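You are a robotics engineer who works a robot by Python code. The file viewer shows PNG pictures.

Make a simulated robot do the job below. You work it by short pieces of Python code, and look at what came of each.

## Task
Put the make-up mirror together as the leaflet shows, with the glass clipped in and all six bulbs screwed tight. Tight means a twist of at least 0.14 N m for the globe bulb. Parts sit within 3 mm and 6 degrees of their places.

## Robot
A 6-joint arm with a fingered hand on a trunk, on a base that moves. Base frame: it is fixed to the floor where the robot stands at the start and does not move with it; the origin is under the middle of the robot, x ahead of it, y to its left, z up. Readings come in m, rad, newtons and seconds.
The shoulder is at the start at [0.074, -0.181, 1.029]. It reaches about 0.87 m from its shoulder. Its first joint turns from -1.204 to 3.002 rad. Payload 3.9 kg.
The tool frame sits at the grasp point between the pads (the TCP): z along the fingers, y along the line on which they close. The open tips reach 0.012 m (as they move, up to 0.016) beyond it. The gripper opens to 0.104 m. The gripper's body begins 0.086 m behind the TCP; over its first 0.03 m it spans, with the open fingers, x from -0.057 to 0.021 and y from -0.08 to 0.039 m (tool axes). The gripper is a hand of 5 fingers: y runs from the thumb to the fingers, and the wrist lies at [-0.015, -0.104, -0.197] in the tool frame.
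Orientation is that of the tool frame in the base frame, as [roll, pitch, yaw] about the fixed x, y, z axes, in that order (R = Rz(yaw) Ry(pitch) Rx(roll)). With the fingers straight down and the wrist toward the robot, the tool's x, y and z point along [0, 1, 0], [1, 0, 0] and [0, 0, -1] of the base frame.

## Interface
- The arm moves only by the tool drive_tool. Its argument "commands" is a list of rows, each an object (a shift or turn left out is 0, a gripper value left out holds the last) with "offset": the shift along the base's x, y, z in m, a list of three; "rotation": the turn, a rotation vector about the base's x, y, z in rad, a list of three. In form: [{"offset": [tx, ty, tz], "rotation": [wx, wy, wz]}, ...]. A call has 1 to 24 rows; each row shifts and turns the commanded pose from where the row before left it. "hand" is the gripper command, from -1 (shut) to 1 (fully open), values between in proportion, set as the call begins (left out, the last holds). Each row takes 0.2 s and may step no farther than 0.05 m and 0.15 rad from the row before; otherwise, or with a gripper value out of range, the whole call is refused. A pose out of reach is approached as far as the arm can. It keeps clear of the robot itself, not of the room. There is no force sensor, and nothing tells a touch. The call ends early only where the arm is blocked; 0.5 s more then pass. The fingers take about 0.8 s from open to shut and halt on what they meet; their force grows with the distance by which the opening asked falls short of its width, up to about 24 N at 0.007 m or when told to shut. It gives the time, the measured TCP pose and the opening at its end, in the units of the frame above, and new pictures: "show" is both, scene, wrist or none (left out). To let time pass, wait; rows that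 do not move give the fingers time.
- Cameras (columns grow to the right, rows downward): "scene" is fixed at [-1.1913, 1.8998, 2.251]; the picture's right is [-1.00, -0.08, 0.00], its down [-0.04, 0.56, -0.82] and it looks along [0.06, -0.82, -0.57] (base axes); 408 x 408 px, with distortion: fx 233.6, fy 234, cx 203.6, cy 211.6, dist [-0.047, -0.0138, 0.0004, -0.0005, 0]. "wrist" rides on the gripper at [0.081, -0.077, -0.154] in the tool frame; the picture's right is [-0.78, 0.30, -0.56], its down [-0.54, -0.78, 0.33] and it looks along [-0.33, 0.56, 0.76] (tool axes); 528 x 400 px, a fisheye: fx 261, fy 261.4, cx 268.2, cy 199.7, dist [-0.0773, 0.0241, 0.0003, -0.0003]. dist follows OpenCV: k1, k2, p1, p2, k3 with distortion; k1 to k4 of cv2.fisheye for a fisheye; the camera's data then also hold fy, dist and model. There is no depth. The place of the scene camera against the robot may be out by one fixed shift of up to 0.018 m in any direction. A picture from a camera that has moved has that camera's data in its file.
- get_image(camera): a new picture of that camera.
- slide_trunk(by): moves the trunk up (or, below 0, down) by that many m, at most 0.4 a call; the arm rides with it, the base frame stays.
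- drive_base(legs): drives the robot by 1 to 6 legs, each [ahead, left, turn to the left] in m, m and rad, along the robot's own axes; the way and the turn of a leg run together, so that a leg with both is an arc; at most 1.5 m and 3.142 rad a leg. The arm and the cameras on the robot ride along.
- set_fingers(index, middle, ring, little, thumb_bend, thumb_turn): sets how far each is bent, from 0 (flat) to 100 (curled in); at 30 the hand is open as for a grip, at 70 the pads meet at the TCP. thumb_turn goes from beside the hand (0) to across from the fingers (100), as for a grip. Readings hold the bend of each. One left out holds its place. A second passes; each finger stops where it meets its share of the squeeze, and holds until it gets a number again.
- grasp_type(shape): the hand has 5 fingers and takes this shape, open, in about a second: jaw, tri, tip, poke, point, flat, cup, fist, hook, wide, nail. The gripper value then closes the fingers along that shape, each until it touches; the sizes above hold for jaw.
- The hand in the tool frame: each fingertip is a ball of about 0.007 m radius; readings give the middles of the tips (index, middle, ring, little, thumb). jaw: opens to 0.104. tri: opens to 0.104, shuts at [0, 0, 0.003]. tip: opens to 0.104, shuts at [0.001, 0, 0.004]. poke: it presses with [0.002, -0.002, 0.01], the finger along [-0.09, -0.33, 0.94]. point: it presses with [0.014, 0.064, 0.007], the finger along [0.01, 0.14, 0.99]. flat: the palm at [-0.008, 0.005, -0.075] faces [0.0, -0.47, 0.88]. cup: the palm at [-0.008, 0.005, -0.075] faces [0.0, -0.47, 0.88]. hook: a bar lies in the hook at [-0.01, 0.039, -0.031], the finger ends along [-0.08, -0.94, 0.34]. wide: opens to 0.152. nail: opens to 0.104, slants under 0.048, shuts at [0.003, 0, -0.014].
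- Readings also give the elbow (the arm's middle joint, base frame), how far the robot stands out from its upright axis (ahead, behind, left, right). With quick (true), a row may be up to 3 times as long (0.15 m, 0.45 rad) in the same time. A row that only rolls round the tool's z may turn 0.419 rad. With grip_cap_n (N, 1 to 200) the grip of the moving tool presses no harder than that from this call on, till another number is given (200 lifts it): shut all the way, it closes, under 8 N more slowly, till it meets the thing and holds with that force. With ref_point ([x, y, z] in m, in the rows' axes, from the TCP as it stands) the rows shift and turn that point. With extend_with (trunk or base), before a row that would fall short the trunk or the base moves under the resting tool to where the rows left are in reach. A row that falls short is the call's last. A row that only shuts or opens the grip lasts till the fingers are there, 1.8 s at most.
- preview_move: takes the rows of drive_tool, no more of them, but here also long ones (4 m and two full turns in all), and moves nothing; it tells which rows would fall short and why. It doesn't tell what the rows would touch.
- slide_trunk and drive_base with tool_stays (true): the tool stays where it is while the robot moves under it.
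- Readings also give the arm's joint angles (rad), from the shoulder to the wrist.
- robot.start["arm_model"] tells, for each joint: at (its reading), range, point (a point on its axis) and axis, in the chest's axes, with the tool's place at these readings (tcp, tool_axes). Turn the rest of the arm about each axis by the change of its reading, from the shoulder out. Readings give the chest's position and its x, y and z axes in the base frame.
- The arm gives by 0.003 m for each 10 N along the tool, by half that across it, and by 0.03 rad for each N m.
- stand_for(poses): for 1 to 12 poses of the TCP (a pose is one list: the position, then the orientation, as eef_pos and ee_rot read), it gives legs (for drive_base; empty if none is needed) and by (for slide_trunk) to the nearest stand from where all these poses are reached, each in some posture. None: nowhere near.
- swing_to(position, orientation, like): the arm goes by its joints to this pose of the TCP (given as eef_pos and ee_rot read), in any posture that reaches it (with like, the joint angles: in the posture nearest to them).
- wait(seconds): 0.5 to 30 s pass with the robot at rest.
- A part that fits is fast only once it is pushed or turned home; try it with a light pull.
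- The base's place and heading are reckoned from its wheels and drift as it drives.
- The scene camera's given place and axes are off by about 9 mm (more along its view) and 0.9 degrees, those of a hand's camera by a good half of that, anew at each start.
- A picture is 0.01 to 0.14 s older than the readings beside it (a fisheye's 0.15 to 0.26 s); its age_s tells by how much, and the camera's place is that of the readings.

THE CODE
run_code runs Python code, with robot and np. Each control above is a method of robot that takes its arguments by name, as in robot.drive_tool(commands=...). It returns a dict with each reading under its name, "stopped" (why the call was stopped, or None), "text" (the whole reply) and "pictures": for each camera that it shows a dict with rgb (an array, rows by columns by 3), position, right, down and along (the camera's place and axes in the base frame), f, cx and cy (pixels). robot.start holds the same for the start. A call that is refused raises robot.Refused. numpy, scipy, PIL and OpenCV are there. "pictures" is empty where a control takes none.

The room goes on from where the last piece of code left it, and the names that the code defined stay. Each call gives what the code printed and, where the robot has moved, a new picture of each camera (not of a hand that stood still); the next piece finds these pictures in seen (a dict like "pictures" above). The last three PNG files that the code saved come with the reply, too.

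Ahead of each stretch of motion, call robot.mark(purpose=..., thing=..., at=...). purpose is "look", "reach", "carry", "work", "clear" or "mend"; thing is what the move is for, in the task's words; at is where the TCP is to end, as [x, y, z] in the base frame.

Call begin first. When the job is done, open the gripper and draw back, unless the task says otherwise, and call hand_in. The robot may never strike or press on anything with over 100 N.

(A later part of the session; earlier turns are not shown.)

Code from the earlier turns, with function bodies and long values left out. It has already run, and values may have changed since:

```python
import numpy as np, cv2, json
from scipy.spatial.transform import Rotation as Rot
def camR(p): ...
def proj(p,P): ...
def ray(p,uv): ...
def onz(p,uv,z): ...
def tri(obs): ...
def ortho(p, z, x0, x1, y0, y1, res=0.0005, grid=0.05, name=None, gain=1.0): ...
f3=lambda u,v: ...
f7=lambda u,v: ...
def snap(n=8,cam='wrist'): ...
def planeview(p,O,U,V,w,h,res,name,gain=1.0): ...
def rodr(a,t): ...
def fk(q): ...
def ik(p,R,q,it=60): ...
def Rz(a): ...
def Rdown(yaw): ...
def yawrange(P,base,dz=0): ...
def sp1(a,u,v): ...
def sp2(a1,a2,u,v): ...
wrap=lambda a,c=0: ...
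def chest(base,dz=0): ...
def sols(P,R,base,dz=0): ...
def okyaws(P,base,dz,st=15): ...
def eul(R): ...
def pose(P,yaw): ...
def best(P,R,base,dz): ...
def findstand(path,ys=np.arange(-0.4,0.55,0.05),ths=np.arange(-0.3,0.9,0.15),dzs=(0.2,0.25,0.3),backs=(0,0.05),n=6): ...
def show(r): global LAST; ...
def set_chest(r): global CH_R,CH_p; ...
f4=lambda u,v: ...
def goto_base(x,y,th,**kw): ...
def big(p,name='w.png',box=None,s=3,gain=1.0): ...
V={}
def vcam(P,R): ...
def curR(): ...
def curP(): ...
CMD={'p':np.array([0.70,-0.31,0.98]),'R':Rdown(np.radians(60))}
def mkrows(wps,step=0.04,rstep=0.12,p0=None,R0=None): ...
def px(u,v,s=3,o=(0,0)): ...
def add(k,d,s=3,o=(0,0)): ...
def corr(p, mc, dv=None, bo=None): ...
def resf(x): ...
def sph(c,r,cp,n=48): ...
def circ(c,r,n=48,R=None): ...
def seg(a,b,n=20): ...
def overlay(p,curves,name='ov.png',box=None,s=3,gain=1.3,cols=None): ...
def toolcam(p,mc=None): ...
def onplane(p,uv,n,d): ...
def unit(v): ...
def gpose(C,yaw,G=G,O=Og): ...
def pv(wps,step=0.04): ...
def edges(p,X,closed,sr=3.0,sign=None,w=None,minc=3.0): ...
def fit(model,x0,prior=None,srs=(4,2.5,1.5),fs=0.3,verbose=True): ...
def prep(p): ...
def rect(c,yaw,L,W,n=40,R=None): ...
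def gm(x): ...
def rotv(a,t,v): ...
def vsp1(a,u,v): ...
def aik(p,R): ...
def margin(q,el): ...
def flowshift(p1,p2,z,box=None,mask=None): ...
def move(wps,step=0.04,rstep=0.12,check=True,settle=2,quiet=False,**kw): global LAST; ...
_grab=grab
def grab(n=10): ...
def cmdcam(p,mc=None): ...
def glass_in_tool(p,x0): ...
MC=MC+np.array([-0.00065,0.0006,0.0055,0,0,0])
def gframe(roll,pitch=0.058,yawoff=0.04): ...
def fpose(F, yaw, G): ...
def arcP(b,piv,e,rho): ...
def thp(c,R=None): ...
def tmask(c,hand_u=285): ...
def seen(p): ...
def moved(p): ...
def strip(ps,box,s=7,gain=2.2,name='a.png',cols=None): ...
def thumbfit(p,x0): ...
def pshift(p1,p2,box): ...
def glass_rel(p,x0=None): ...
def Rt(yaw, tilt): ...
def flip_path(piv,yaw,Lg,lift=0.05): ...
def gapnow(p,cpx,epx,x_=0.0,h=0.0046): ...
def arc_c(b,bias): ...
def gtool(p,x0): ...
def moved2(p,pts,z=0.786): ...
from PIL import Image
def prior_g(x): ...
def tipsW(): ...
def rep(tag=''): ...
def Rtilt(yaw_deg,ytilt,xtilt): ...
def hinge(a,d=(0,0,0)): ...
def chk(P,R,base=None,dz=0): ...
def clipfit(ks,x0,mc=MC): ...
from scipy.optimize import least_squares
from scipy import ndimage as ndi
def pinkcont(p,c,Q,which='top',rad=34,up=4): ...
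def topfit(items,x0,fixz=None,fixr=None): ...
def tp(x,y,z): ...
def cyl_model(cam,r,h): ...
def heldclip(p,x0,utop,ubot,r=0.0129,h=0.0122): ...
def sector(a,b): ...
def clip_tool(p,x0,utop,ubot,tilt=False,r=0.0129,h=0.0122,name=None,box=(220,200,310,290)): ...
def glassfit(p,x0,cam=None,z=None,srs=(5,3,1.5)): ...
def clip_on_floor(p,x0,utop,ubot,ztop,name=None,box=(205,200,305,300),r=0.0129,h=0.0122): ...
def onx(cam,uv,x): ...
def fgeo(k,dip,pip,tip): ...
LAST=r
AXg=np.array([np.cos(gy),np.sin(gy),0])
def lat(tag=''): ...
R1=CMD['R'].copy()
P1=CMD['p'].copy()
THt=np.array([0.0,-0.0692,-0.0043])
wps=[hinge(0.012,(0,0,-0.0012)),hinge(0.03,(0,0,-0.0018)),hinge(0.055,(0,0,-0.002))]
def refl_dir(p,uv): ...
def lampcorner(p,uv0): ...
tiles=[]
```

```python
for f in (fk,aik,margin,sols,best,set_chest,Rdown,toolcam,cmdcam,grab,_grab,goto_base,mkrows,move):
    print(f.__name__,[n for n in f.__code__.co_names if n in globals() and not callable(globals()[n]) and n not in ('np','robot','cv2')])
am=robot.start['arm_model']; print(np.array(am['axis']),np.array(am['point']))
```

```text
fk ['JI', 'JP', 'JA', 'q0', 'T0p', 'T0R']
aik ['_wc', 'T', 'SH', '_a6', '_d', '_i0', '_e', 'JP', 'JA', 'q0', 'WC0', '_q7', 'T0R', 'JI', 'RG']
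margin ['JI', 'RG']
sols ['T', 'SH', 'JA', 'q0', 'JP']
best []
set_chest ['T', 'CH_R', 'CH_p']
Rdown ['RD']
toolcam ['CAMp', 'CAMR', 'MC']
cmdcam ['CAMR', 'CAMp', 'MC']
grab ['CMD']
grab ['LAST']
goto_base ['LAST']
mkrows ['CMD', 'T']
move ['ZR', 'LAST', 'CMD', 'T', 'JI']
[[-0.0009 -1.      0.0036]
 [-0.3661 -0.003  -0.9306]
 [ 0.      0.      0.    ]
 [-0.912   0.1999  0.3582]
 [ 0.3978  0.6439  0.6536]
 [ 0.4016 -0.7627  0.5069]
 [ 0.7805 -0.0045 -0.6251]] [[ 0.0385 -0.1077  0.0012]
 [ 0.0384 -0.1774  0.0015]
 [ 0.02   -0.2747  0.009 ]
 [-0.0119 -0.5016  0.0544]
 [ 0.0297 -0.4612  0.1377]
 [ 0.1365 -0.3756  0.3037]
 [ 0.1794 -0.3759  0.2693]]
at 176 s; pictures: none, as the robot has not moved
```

```python
RG=np.array(am['range'],float)
for yaw in (-10,20,50,80): 
    print(yaw,chk((0.888,-0.048,0.797),Rdown(np.radians(yaw))))
from scipy.spatial import ConvexHull
def lathe_sil(c,cx,cy,z0,prof,n=64):
    a=np.linspace(0,2*np.pi,90,endpoint=False)
    Pn=np.concatenate([np.c_[cx+r*np.cos(a),cy+r*np.sin(a),np.full(90,z0+z)] for r,z in prof])
    uv=proj(c,Pn); h=ConvexHull(uv); X=Pn[h.vertices]
    return X
def colprof(R,zw,rb,rt,h):
    t=np.linspace(0,np.pi/2,7)
    return [(rb+(R-rb)*np.cos(k),zw-zw*np.sin(k)) for k in t[::-1]]+[(rt+(R-rt)*np.cos(k),zw+(h-zw)*np.sin(k)) for k in t[1:]]
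def goldmask(p,c,Q,rad=42,up=4):
    u,v=proj(c,Q)[0]; im=np.asarray(p['rgb'],np.float32); pad=np.pad(im,((60,60),(60,60),(0,0)),mode='edge'); u0,v0=int(u)-rad,int(v)-rad
    t=cv2.resize(pad[v0+60:v0+60+2*rad,u0+60:u0+60+2*rad],None,fx=up,fy=up,interpolation=cv2.INTER_CUBIC)
    f=(t[...,1]-t[...,2])/(t.sum(2)+1); m=f>-0.01
    lab,n=ndi.label(m); k=np.argmax(ndi.sum(m,lab,range(1,n+1)))+1; m=lab==k
    cn=max(cv2.findContours(m.astype(np.uint8),cv2.RETR_EXTERNAL,cv2.CHAIN_APPROX_NONE)[0],key=len)[:,0,:].astype(float)
    return (cn[::4]+0.5)/up-0.5+[u0,v0]
def sil_res(c,uv,X):
    poly=proj(c,X).astype(np.float32); return np.array([cv2.pointPolygonTest(poly,(float(a),float(b)),True) for a,b in uv])
its=[]
for k,Q in ((84,[0.870,0.058,0.793]),(79,[0.870,0.058,0.793]),(3,[0.777,0.055,0.793]),(2,[0.777,0.055,0.793])):
    c=corr(V[k],MC); its.append((c,goldmask(V[k],c,np.array(Q),rad=34 if k>3 else 22),Q))
def holefit(k,c,Q):
    pass
def f(x):
    prof=colprof(x[0],x[1],x[2],x[3],x[4]); out=[]
    for i,(c,uv,Q) in enumerate(its): out.append(sil_res(c,uv,lathe_sil(c,x[5+2*i],x[6+2*i],0.7852,prof)))
    return np.r_[np.concatenate(out),(x[3]-0.011)*3000]
for zw0 in (0.002,0.007):
    x0=np.r_[0.021,zw0,0.019,0.011,0.015,np.ravel([q[:2] for _,_,q in its])]
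    s=least_squares(f,x0,loss='cauchy',f_scale=0.3,x_scale=0.001,diff_step=None,max_nfev=40,jac='3-point') if False else least_squares(lambda y:f(y*0.001),x0*1000,loss='cauchy',f_scale=0.3,diff_step=2e-4*np.r_[30,200,30,50,40,np.ones(8)*np.array([1,10]*4)],max_nfev=40)
    print(s.x.round(1),np.median(np.abs(s.fun)),s.cost)
x=s.x*0.001; c=its[0][0]
overlay(c,[lathe_sil(c,x[5],x[6],0.7852,colprof(*x[:5])),circ(np.array([x[5],x[6],0.7852+x[4]]),0.011),circ(np.array([x[5],x[6],0.7852]),0.011)],'a.png',box=(300,325,380,400),s=10,gain=2)
```

```text
-10 (np.float64(0.51), array([ 0.09,  0.75,  0.  ,  1.01,  0.23, -0.82,  1.02]))
20 (np.float64(0.31), array([ 0.03,  0.85,  0.  ,  1.02,  0.77, -0.61,  0.25]))
50 (np.float64(0.13), array([ 0.32,  0.9 ,  0.  ,  0.63,  1.43, -0.82, -0.95]))
80 (-1, None)
[ 23.8   6.5  23.1  11.   13.6 872.2  58.7 874.5  59.1 777.8  55.  778.8  57.7] 0.0697517189764546 2.194449574165082
[ 23.8   6.5  23.1  11.   13.6 872.2  58.7 874.5  59.1 777.8  55.  778.8  57.7] 0.06971706057555918 2.1944553286969293
at 176 s; pictures: a.png
```

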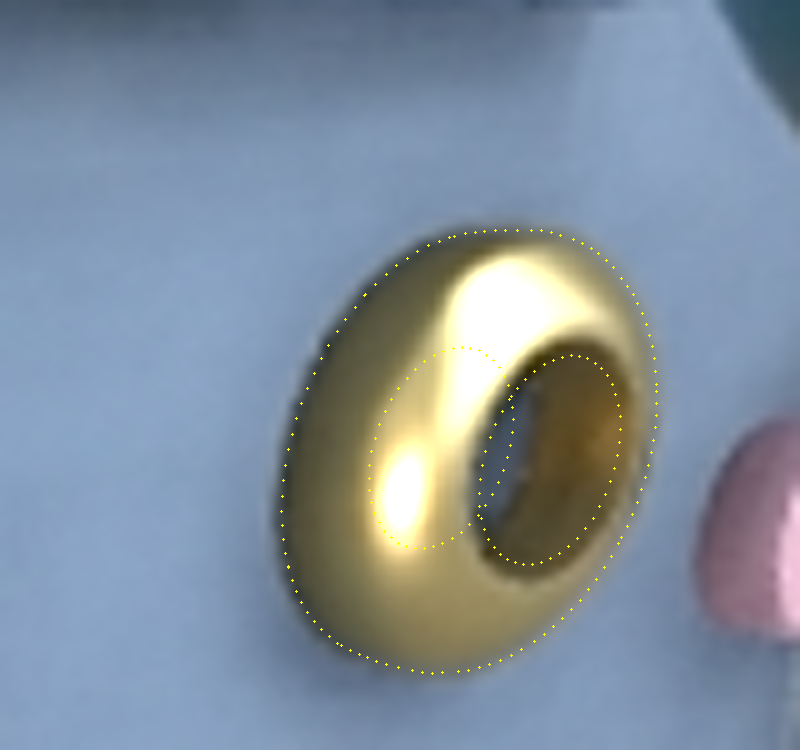

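```python
c=cmdcam(V[85]); Q=[0.772,0.173,0.797]
xA,e=topfit([(c,pinkcont(V[85],c,np.array(Q),rad=20))],Q+[0.013],fixz=0.7976); print('A',xA,e)
Q=[0.727,0.134,0.797]; xB2,e=topfit([(c,pinkcont(V[85],c,np.array(Q),rad=20))],Q+[0.013],fixz=0.7976); print('B',xB2,e)
R45=Rdown(np.radians(45)); cen=np.array([-0.002,0.002,0])
Pa=np.r_[xA[:2],0.8045]-R45@cen; Pa2=np.array([0.826,0.214,0.8045])-R45@cen
print(chk(Pa,R45),chk(Pa2,R45))
robot.mark(purpose='mend',thing='clip',at=Pa2.tolist())
move([(CMD['p']+[0,0,0.03],CMD['R']),(np.array([0.71,0.205,0.84]),Rdown(np.radians(60)))],step=0.035,quiet=True,settle=0,hand=0.6)
r=robot.grasp_type(shape='jaw'); LAST=r
move([(Pa+[0,0,0.012],R45)],step=0.02,quiet=True,settle=1,hand=-0.95)
print(LAST['fingertips'])
move([(Pa,R45,0.008),(Pa,R45),(Pa2,R45,0.014),(Pa2,R45),(Pa2+[0,0,0.02],R45)],quiet=True,settle=0)
R0=Rdown(np.radians(0))
robot.mark(purpose='reach',thing='knob (as a pusher for the glass)',at=[0.888,-0.048,0.797])
move([(np.array([0.85,0.11,0.86]),Rdown(np.radians(25))),(np.array([0.885,-0.04,0.845]),R0)],step=0.04,quiet=True,settle=3,hand=0.05); rep('over knob'); print(LAST['fingertips'],LAST['finger_gap'])
V[89]=grab(8)
ortho(cmdcam(V[89]),0.797,0.72,0.98,-0.14,0.28,res=0.0004,grid=0.02,name='o.png',gain=1.4)
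```

```text
A [0.7698 0.1754 0.7971 0.0128] 0.1540925772905155
B [0.7245 0.1365 0.797  0.0129] 0.1258935468770525
(np.float64(0.6), array([ 0.1 ,  0.51,  0.  ,  1.43,  0.45, -0.9 ,  0.09])) (np.float64(0.56), array([ 0.39,  0.45,  0.  ,  1.07,  0.48, -0.86, -0.09]))
[[0.0051, 0.0352, 0.0039], [-0.0108, 0.036, 0.0046], [-0.0285, 0.0375, 0.0], [-0.0426, 0.0397, -0.0123], [-0.0001, -0.0378, 0.0032]]
over knob t 184.1 tcp [ 0.8852 -0.0388  0.8463] cmd [ 0.885 -0.04   0.845] ytilt -0.0036/0.0000 bend [49.0, 49.0, 49.0, 49.0, 49.0, 100.0]
   tool idx [0.0061 0.0345 0.0031] mid [-0.0117  0.0337  0.0034] ring [-0.0284  0.0354 -0.0002] th [ 0.0003 -0.0347  0.004 ]
   world idx [ 0.9197 -0.0327  0.8431] mid [ 0.9189 -0.0505  0.8428] ring [ 0.9206 -0.0672  0.8465] th [ 0.8505 -0.0385  0.8424] d 0.0694
[[0.0061, 0.0345, 0.0031], [-0.0117, 0.0337, 0.0034], [-0.0284, 0.0354, -0.0002], [-0.0427, 0.0373, -0.0119], [0.0003, -0.0347, 0.004]] 0.0545
at 184 s; pictures: scene, wrist, o.png
```

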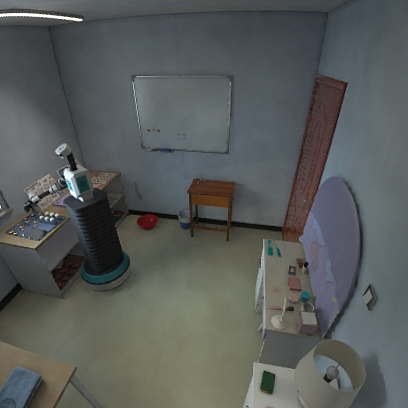

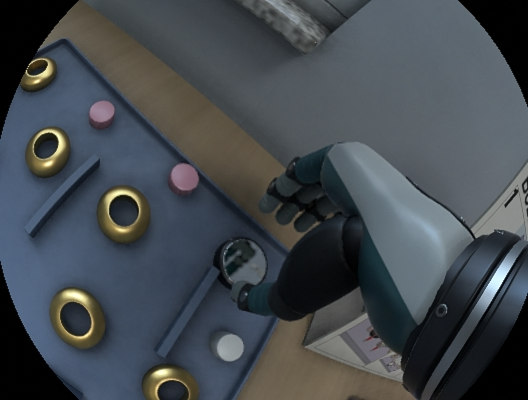

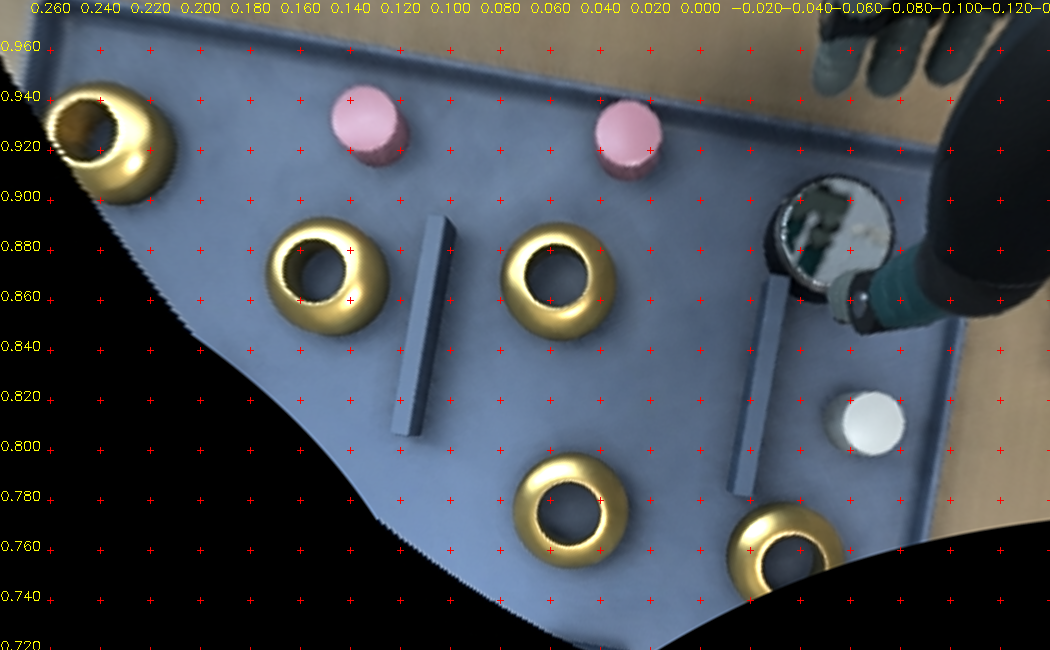

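```python
def cylfit(p,c,x0,utop,ubot,zb,name=None,box=None,R=None):
    R=p['cR'] if R is None else R
    def cv(x): return circ(np.array([x[0],x[1],x[2]]),x[3],72,R),circ(np.array([x[0],x[1],zb]),x[3],72,R)
    def model(x):
        t,b=cv(x); return [(c,t,True,dict(use=utop)),(c,b,True,dict(use=ubot))]
    x=fit(model,x0,srs=(3,2,1.5))
    if name: overlay(c,list(cv(x)),name,box=box,s=9,gain=2.0)
    return x
c=cmdcam(V[89])
big(V[89],'b.png',box=(195,220,295,380),s=7,gain=2.0)
xk=cylfit(V[89],c,[0.884,-0.052,0.802,0.0228],sector(-60,190),sector(-50,20),0.7852,'a.png',(195,220,295,310)); print(xk)
xbt=cylfit(V[89],c,[0.810,-0.066,0.803,0.0122],sector(0,359),sector(-60,60),0.7852); print('button',xbt)
for nm,Q in (('C',[0.932,0.134,0.797]),('D',[0.927,0.029,0.797])): print(nm,topfit([(c,pinkcont(V[89],c,np.array(Q),rad=22))],Q+[0.013],fixr=0.0129))
```

```text
fit n 58 med px 0.121 inl 0.91
[ 0.8834 -0.05    0.8063  0.0207]
fit n 93 med px 0.128 inl 0.96
button [ 0.8108 -0.0651  0.8049  0.0118]
C (array([0.9345, 0.1361, 0.7938, 0.013 ]), np.float64(0.09280280690050421))
D (array([0.9281, 0.029 , 0.7945, 0.013 ]), np.float64(0.09974117825956898))
at 184 s; pictures: b.png, a.png
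```

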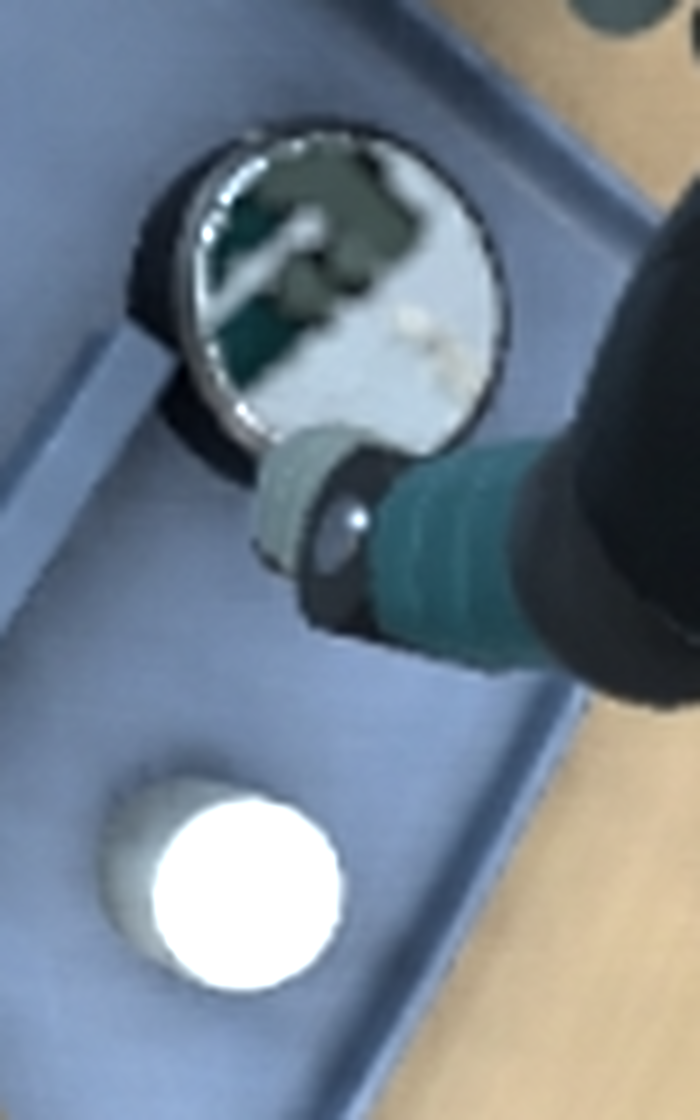

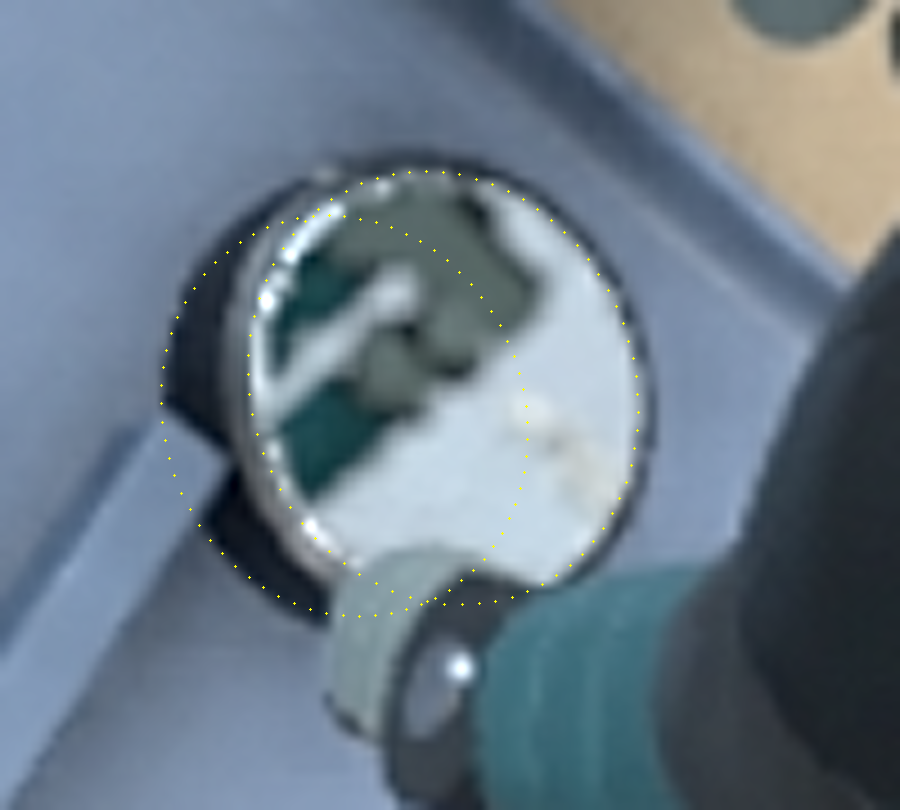

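```python
Rk=Rtilt(-5,0.0,0.06)
kc=np.array([0.8845,-0.0533,0.0])
Pk=kc-Rk@np.array([-0.008,0.0012,0.0]); Pk[2]=0.7960; print(Pk)
move([(Pk+[0,0,0.022],Rk,0.015)],quiet=True,settle=2,hand=0.0); rep('above')
V[90]=grab(6); c=cmdcam(V[90])
W=CMD['p']+np.array(LAST['fingertips'])@CMD['R'].T
cur=[circ(np.r_[kc[:2],0.799],0.0235),circ(np.r_[kc[:2],0.7852],0.0235)]+[circ(np.r_[W[i][:2],0.792],r,24) for i,r in ((0,0.0065),(1,0.0065),(2,0.0065),(4,0.0076))]
overlay(c,cur,'a.png',box=(195,170,345,320),s=7,gain=2.0)
```

```text
[ 0.884  -0.0452  0.796 ]
above t 185.0 tcp [ 0.8845 -0.0421  0.8195] cmd [ 0.884  -0.0452  0.818 ] ytilt -0.0046/0.0000 bend [50.0, 50.0, 50.0, 50.0, 50.0, 100.0]
   tool idx [0.0059 0.0332 0.0039] mid [-0.0113  0.0327  0.004 ] ring [-0.0283  0.0339  0.0012] th [ 0.0001 -0.0338  0.0029]
   world idx [ 0.9181 -0.0389  0.8158] mid [ 0.9161 -0.0559  0.8147] ring [ 0.9158 -0.0731  0.8164] th [ 0.8508 -0.0389  0.8168] d 0.0673
at 185 s; pictures: scene, wrist, a.png
```

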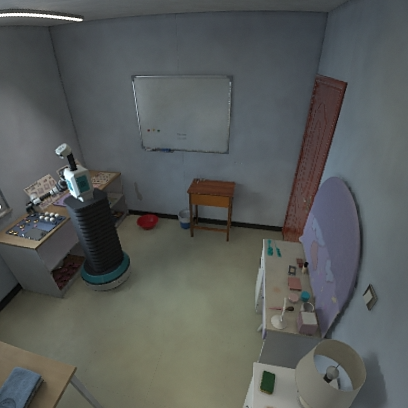

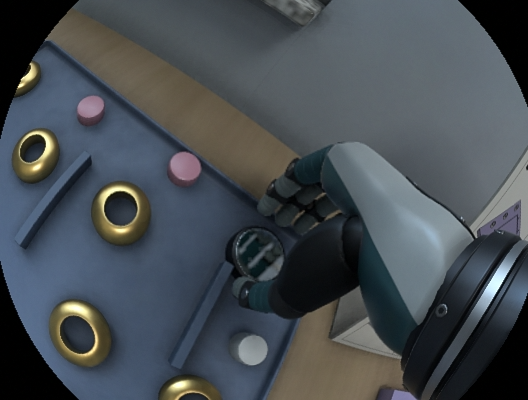

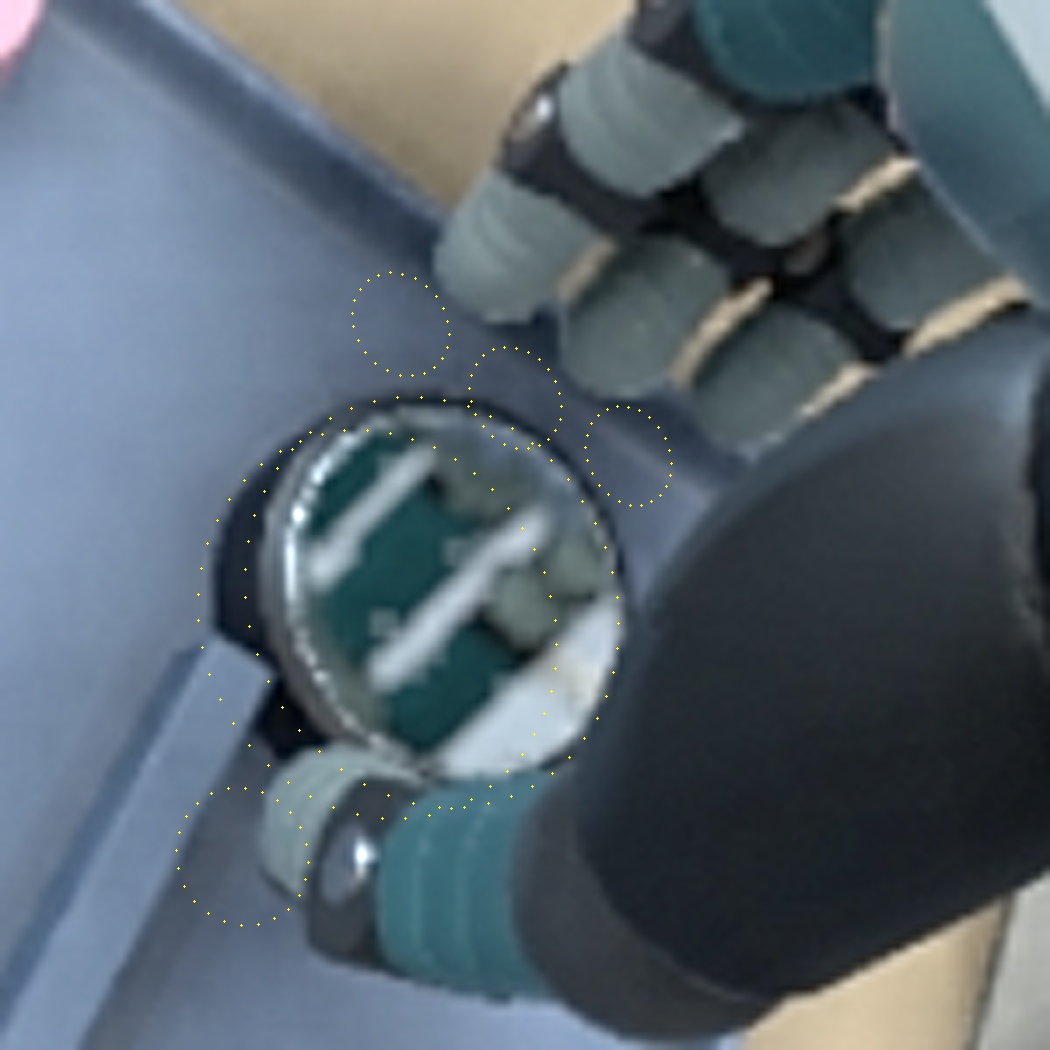

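```python
Pk=np.array([0.8842,-0.0472,0.7958])
move([(Pk+[0,0,0.012],Rk,0.011),(Pk,Rk,0.007)],quiet=True,settle=2); rep('down')
V[91]=grab(5)
move([(Pk,Rk)],quiet=True,settle=3,hand=-1,grip_cap_n=200); rep('closed'); print(LAST['fingertips'],LAST['finger_gap'])
V[92]=grab(5)
strip([V[91],V[92]],(205,180,335,310),s=6,gain=2.0,name='b.png')
```

```text
down t 186.2 tcp [ 0.8847 -0.0456  0.7974] cmd [ 0.8842 -0.0472  0.7958] ytilt 0.0016/0.0000 bend [50.0, 51.0, 50.0, 50.0, 50.0, 100.0]
   tool idx [0.0059 0.0332 0.0039] mid [-0.0112  0.0311  0.0027] ring [-0.0283  0.0339  0.0012] th [ 0.0001 -0.0338  0.0029]
   world idx [ 0.9183 -0.0424  0.7939] mid [ 0.9147 -0.0593  0.7941] ring [ 0.9161 -0.0766  0.7946] th [ 0.8511 -0.0424  0.7945] d 0.0673
closed t 187.6 tcp [ 0.8854 -0.0456  0.7971] cmd [ 0.8842 -0.0472  0.7958] ytilt -0.0006/0.0000 bend [57.0, 53.0, 57.0, 59.0, 56.0, 100.0]
   tool idx [0.0072 0.0238 0.0044] mid [-0.0112  0.0294  0.0029] ring [-0.0282  0.025   0.0006] th [ 0.0011 -0.0252  0.0033]
   world idx [ 0.9097 -0.0402  0.7931] mid [ 0.9137 -0.0591  0.7935] ring [ 0.9079 -0.0758  0.7949] th [ 0.8604 -0.0422  0.7939] d 0.0494
[[0.0072, 0.0238, 0.0044], [-0.0112, 0.0294, 0.0029], [-0.0282, 0.025, 0.0006], [-0.0409, 0.0241, -0.0121], [0.0011, -0.0252, 0.0033]] 0.0373
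at 188 s; pictures: scene, wrist, b.png
```

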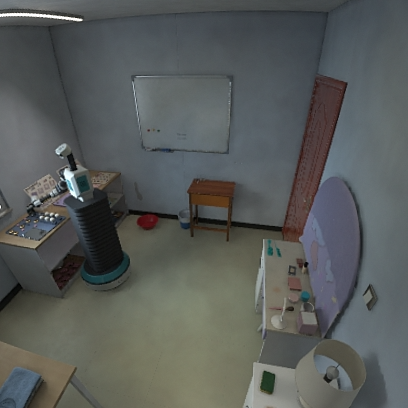

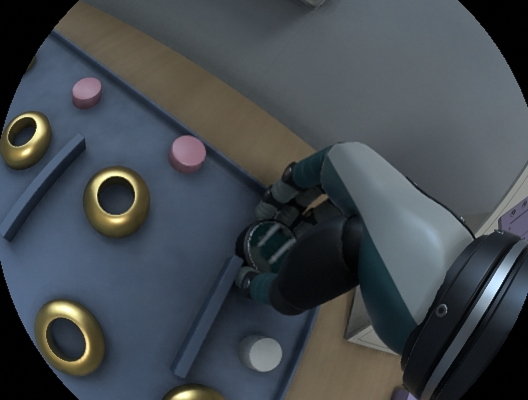

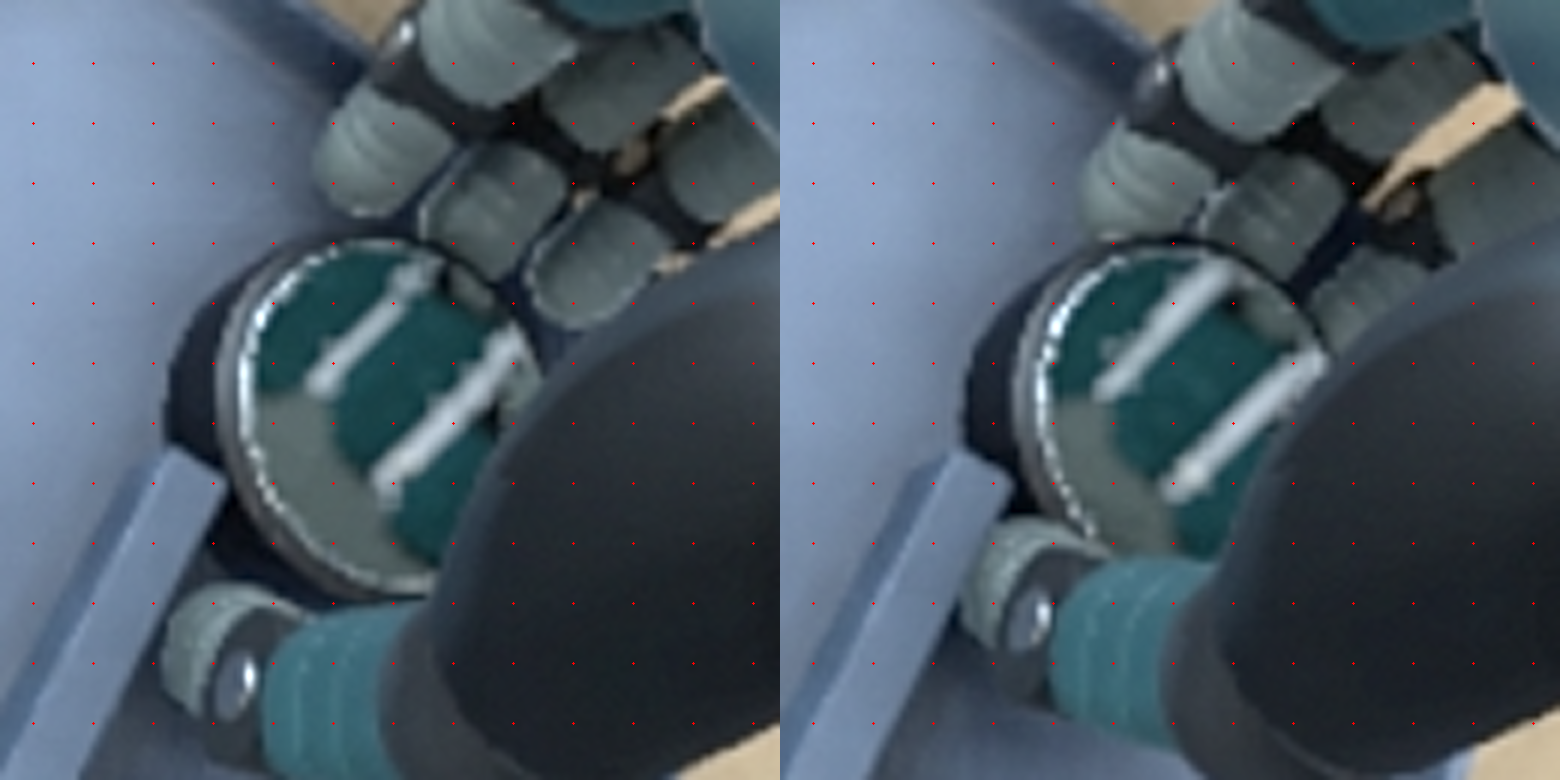

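```python
Rk2=Rtilt(62,0.0,0.06); KC=np.array([-0.0115,0.001,0.0])
Pt=np.array([0.7765,0.177,0])-Rk2@KC; Pt[2]=0.7958
robot.mark(purpose='carry',thing='knob (as a pusher for the glass)',at=Pt.tolist())
move([(Pk+[0,0,0.012],Rk,0.012),(Pk+[-0.005,0.005,0.04],Rk,0.03),(np.array([0.80,0.14,0.836]),Rtilt(52,0,0.06)),(Pt+[0,0,0.022],Rk2)],step=0.04,rstep=0.14,quiet=True,settle=2); rep('over spot'); print(LAST['fingertips'])
V[93]=grab(6)
strip([V[92],V[93]],(205,180,335,310),s=6,gain=2.0,name='b.png')
ortho(cmdcam(V[93]),0.789,0.50,0.90,0.04,0.38,res=0.0004,grid=0.02,name='o.png',gain=1.5)
```

```text
over spot t 190.5 tcp [0.765  0.182  0.8174] cmd [0.7659 0.1815 0.8178] ytilt 0.0026/0.0000 bend [57.0, 52.0, 56.0, 59.0, 55.0, 100.0]
   tool idx [0.0063 0.0254 0.0029] mid [-0.0121  0.0305  0.0035] ring [-0.0281  0.0246  0.0005] th [ 0.0001 -0.0255  0.0031]
   world idx [0.7711 0.2075 0.8149] mid [0.7897 0.2035 0.8133] ring [0.8013 0.1907 0.8153] th [0.7529 0.1596 0.8142] d 0.0513
[[0.0063, 0.0254, 0.0029], [-0.0121, 0.0305, 0.0035], [-0.0281, 0.0246, 0.0005], [-0.0409, 0.0241, -0.0121], [0.0001, -0.0255, 0.0031]]
at 191 s; pictures: scene, wrist, b.png, o.png
```

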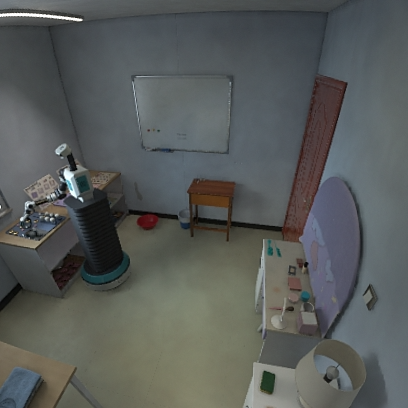

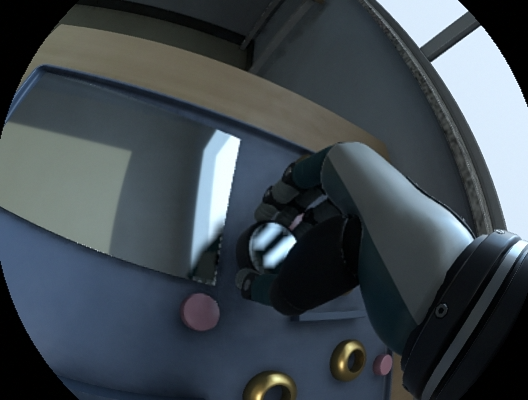

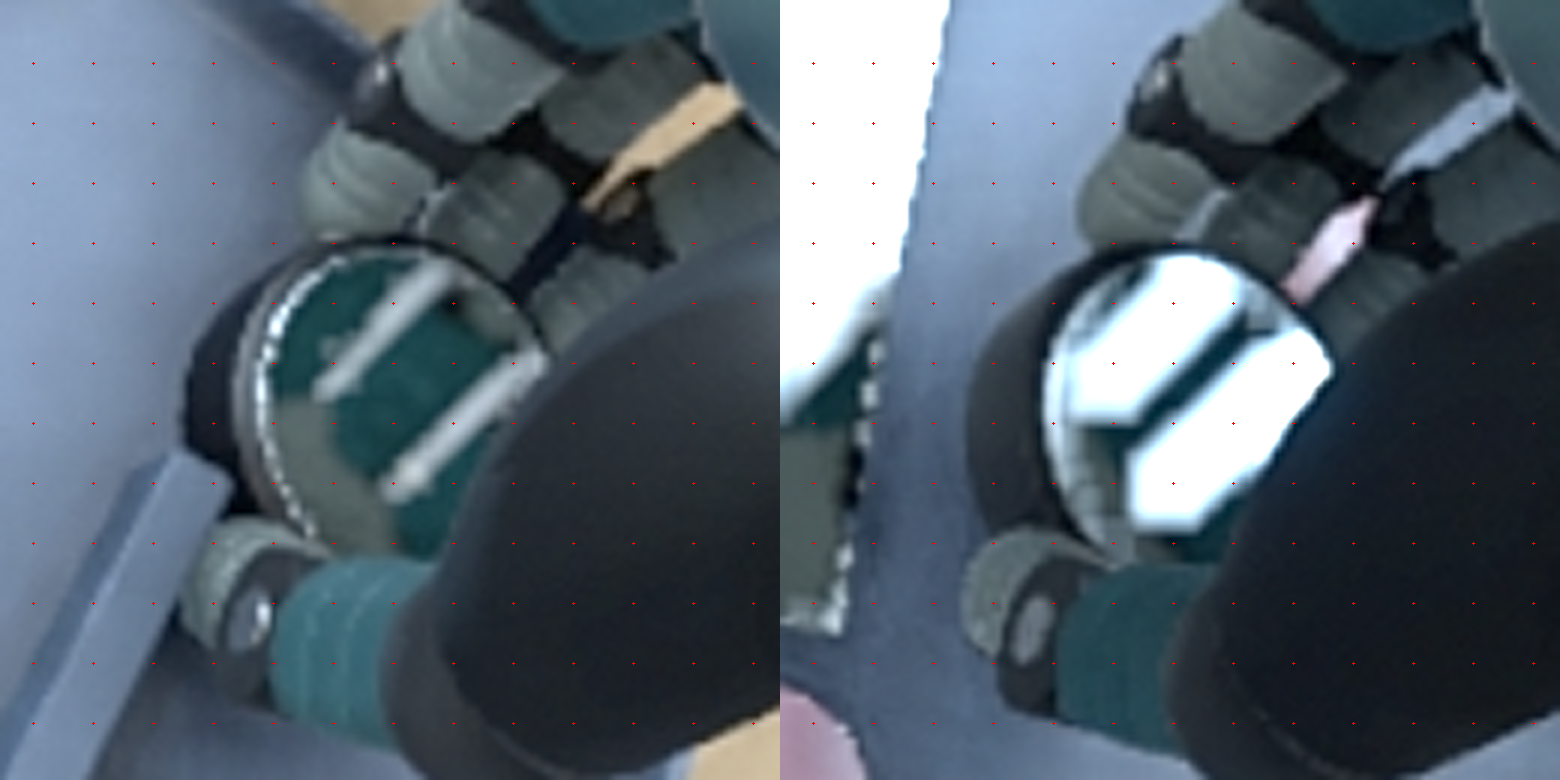

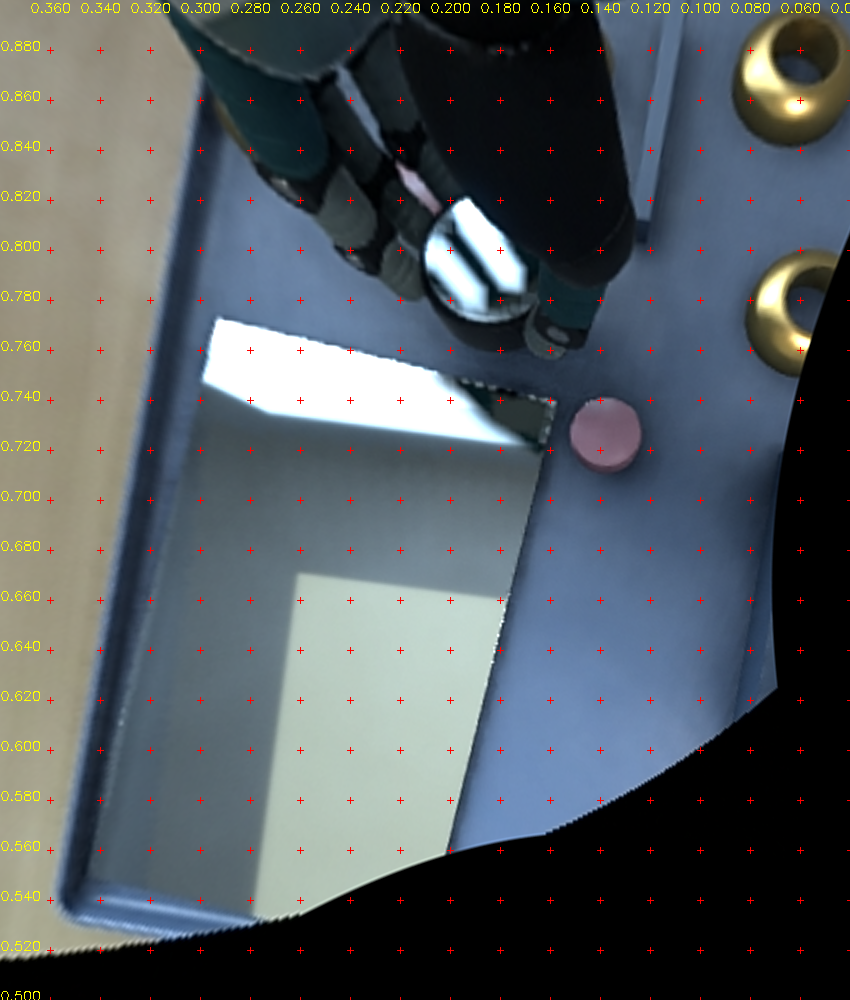

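```python
xg2,c=glassfit(V[93],[0.645,0.2505,0.7895,np.radians(-13.2)],z=0.7897,srs=(6,3,1.5)); print(xg2,np.degrees(xg2[3]))
Q=[0.725,0.138,0.797]; xB2,e=topfit([(c,pinkcont(V[93],c,np.array(Q),rad=24))],Q+[0.013],fixz=0.7976); print('B',xB2,e)
gy=xg2[3]; AXg=np.array([np.cos(gy),np.sin(gy),0]); LYg=np.array([-AXg[1],AXg[0],0]); gc=np.r_[xg2[:2],0]
piv=gc-0.114*AXg-0.069*LYg; print('pivot',piv,'B along,lat',(np.r_[xB2[:2],0]-piv)@AXg,(np.r_[xB2[:2],0]-piv)@LYg)
Rk2=Rtilt(63,0.0,0.06)
kcen=piv+(0.228+0.0235)*AXg+0.034*LYg
Pc=kcen-Rk2@KC; Pc[2]=0.7953; print(Pc)
robot.mark(purpose='work',thing='glass',at=Pc.tolist())
move([(Pc+AXg*0.004+[0,0,0.006],Rk2,0.009),(Pc+AXg*0.003,Rk2,0.006),(Pc-AXg*0.002,Rk2,0.005)],quiet=True,settle=2); rep('touch'); print(LAST['fingertips'])
V[94]=grab(6)
strip([V[93],V[94]],(190,180,320,330),s=6,gain=2.0,name='b.png')
xx,c=glassfit(V[94],xg2,z=0.7897,srs=(4,2,1.5)); print('glass shift along,lat',(np.r_[xx[:2],0]-gc)@AXg,(np.r_[xx[:2],0]-gc)@LYg,np.degrees(xx[3]))
xb,e=topfit([(c,pinkcont(V[94],c,np.array(Q),rad=26))],Q+[0.013],fixz=0.7976); print('B shift',xb[:2]-xB2[:2])
```

```text
fit n 111 med px 0.225 inl 0.77
[ 0.6451  0.2517  0.7867 -0.24  ] -13.753096752264259
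B [0.7247 0.1381 0.7975 0.013 ] 0.15175914526257583
pivot [0.518  0.2118 0.    ] B along,lat 0.21837372635813274 -0.022453643618299653
[0.7597 0.1894 0.7953]
touch t 192.2 tcp [0.7601 0.1897 0.7973] cmd [0.7577 0.1899 0.7953] ytilt -0.0026/0.0000 bend [59.0, 53.0, 56.0, 59.0, 55.0, 100.0]
   tool idx [0.0061 0.0222 0.0033] mid [-0.0106  0.0302  0.0035] ring [-0.0274  0.0255 -0.0001] th [-0.0001 -0.0245  0.0022]
   world idx [0.7646 0.2123 0.7943] mid [0.7831 0.2118 0.7932] ring [0.7961 0.1999 0.7959] th [0.7489 0.1679 0.7952] d 0.0471
[[0.0061, 0.0222, 0.0033], [-0.0106, 0.0302, 0.0035], [-0.0274, 0.0255, -0.0001], [-0.0409, 0.0241, -0.0121], [-0.0001, -0.0245, 0.0022]]
fit n 106 med px 0.138 inl 0.85
glass shift along,lat -0.001209177288327425 -0.0018245193865535265 -14.025404936819076
B shift [-0.0015 -0.002 ]
at 192 s; pictures: scene, wrist, b.png
```

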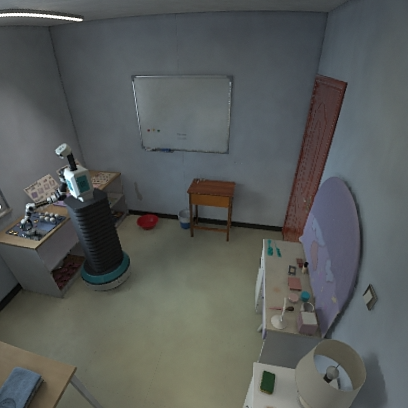

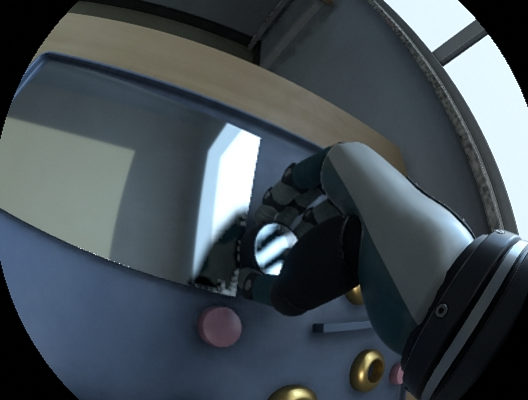

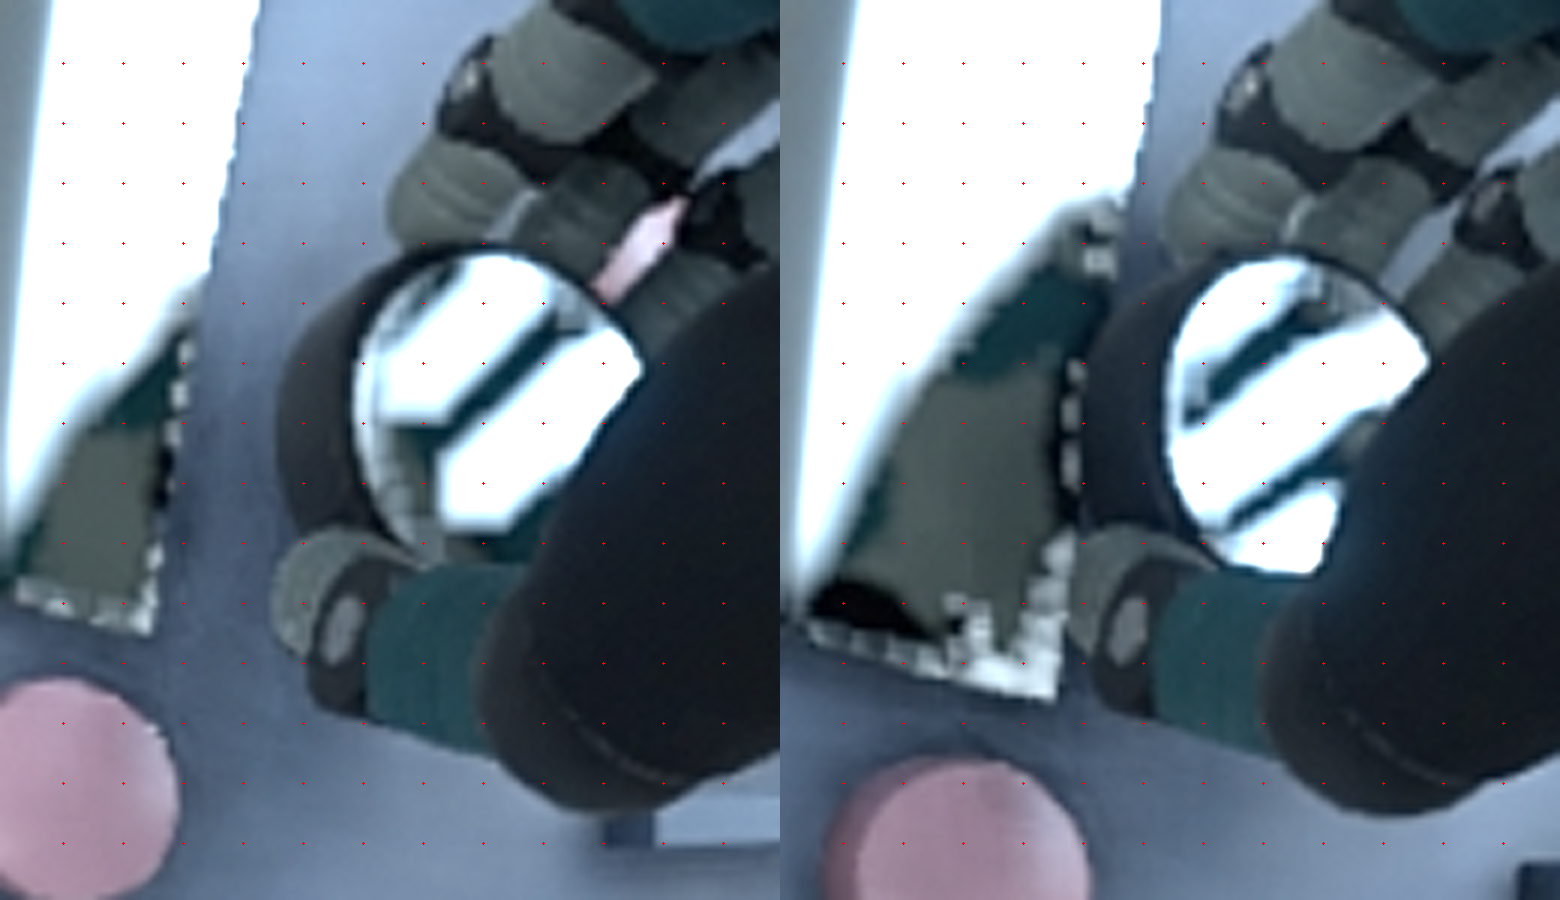

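```python
P0=CMD['p'].copy(); R0_=CMD['R'].copy()
Cc=P0+R0_@np.array([-0.0135,0.001,0])-0.0235*AXg; Cc[2]=P0[2]-0.0125
u=unit(np.r_[piv[:2]-Cc[:2],0]); print(Cc,u)
def pushpose(a,h,g,psi=0.0,yawfrac=0.8):
    Rg=Rot.from_rotvec(LYg*np.radians(g)).as_matrix()
    C=Cc+u*(a+h*h/0.456)+[0,0,h]
    Rp=Rot.from_rotvec([0,0,np.radians(psi)]).as_matrix(); Rh=Rot.from_rotvec([0,0,np.radians(psi*yawfrac)]).as_matrix()
    C=np.r_[piv[:2],0]+Rp@(C-np.r_[piv[:2],0])
    return (C+Rh@Rg@(P0-Cc),Rh@Rg@R0_)
wps=[pushpose(0.0015,0,0),pushpose(0.0027,0.0015,0),pushpose(0.0037,0.004,3.5),pushpose(0.0045,0.0075,8)]
for w in (pushpose(0.006,0.023,12),pushpose(0.007,0.023,12,-15.5)): print(chk(*w))
move(wps,quiet=True,settle=1); rep('lift1'); print(LAST['fingertips'])
V[95]=grab(3)
strip([V[94],V[95]],(0,20,330,350),s=2,gain=1.6,name='a.png')
strip([V[94],V[95]],(190,180,320,330),s=6,gain=2.0,name='b.png')
```

```text
[0.7473 0.1902 0.7828] [-0.9956  0.0938  0.    ]
(np.float64(0.74), array([ 0.26,  0.62,  0.  ,  1.24,  1.06, -1.09, -0.39]))
(np.float64(0.56), array([-0.07,  0.78,  0.  ,  1.51,  1.06, -0.86, -0.03]))
lift1 t 194.1 tcp [0.7536 0.1909 0.7997] cmd [0.7547 0.1899 0.8013] ytilt -0.0350/-0.0319 bend [58.0, 53.0, 56.0, 59.0, 56.0, 100.0]
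   tool idx [0.0054 0.0229 0.0041] mid [-0.0106  0.0302  0.0035] ring [-0.0274  0.0255 -0.0001] th [ 0.0006 -0.0243  0.0019]
   world idx [0.7584 0.214  0.7959] mid [0.7757 0.2134 0.7932] ring [0.789  0.2015 0.7938] th [0.7419 0.1695 0.7988] d 0.0475
[[0.0054, 0.0229, 0.0041], [-0.0106, 0.0302, 0.0035], [-0.0274, 0.0255, -0.0001], [-0.0409, 0.0241, -0.0121], [0.0006, -0.0243, 0.0019]]
at 194 s; pictures: scene, wrist, a.png, b.png
```

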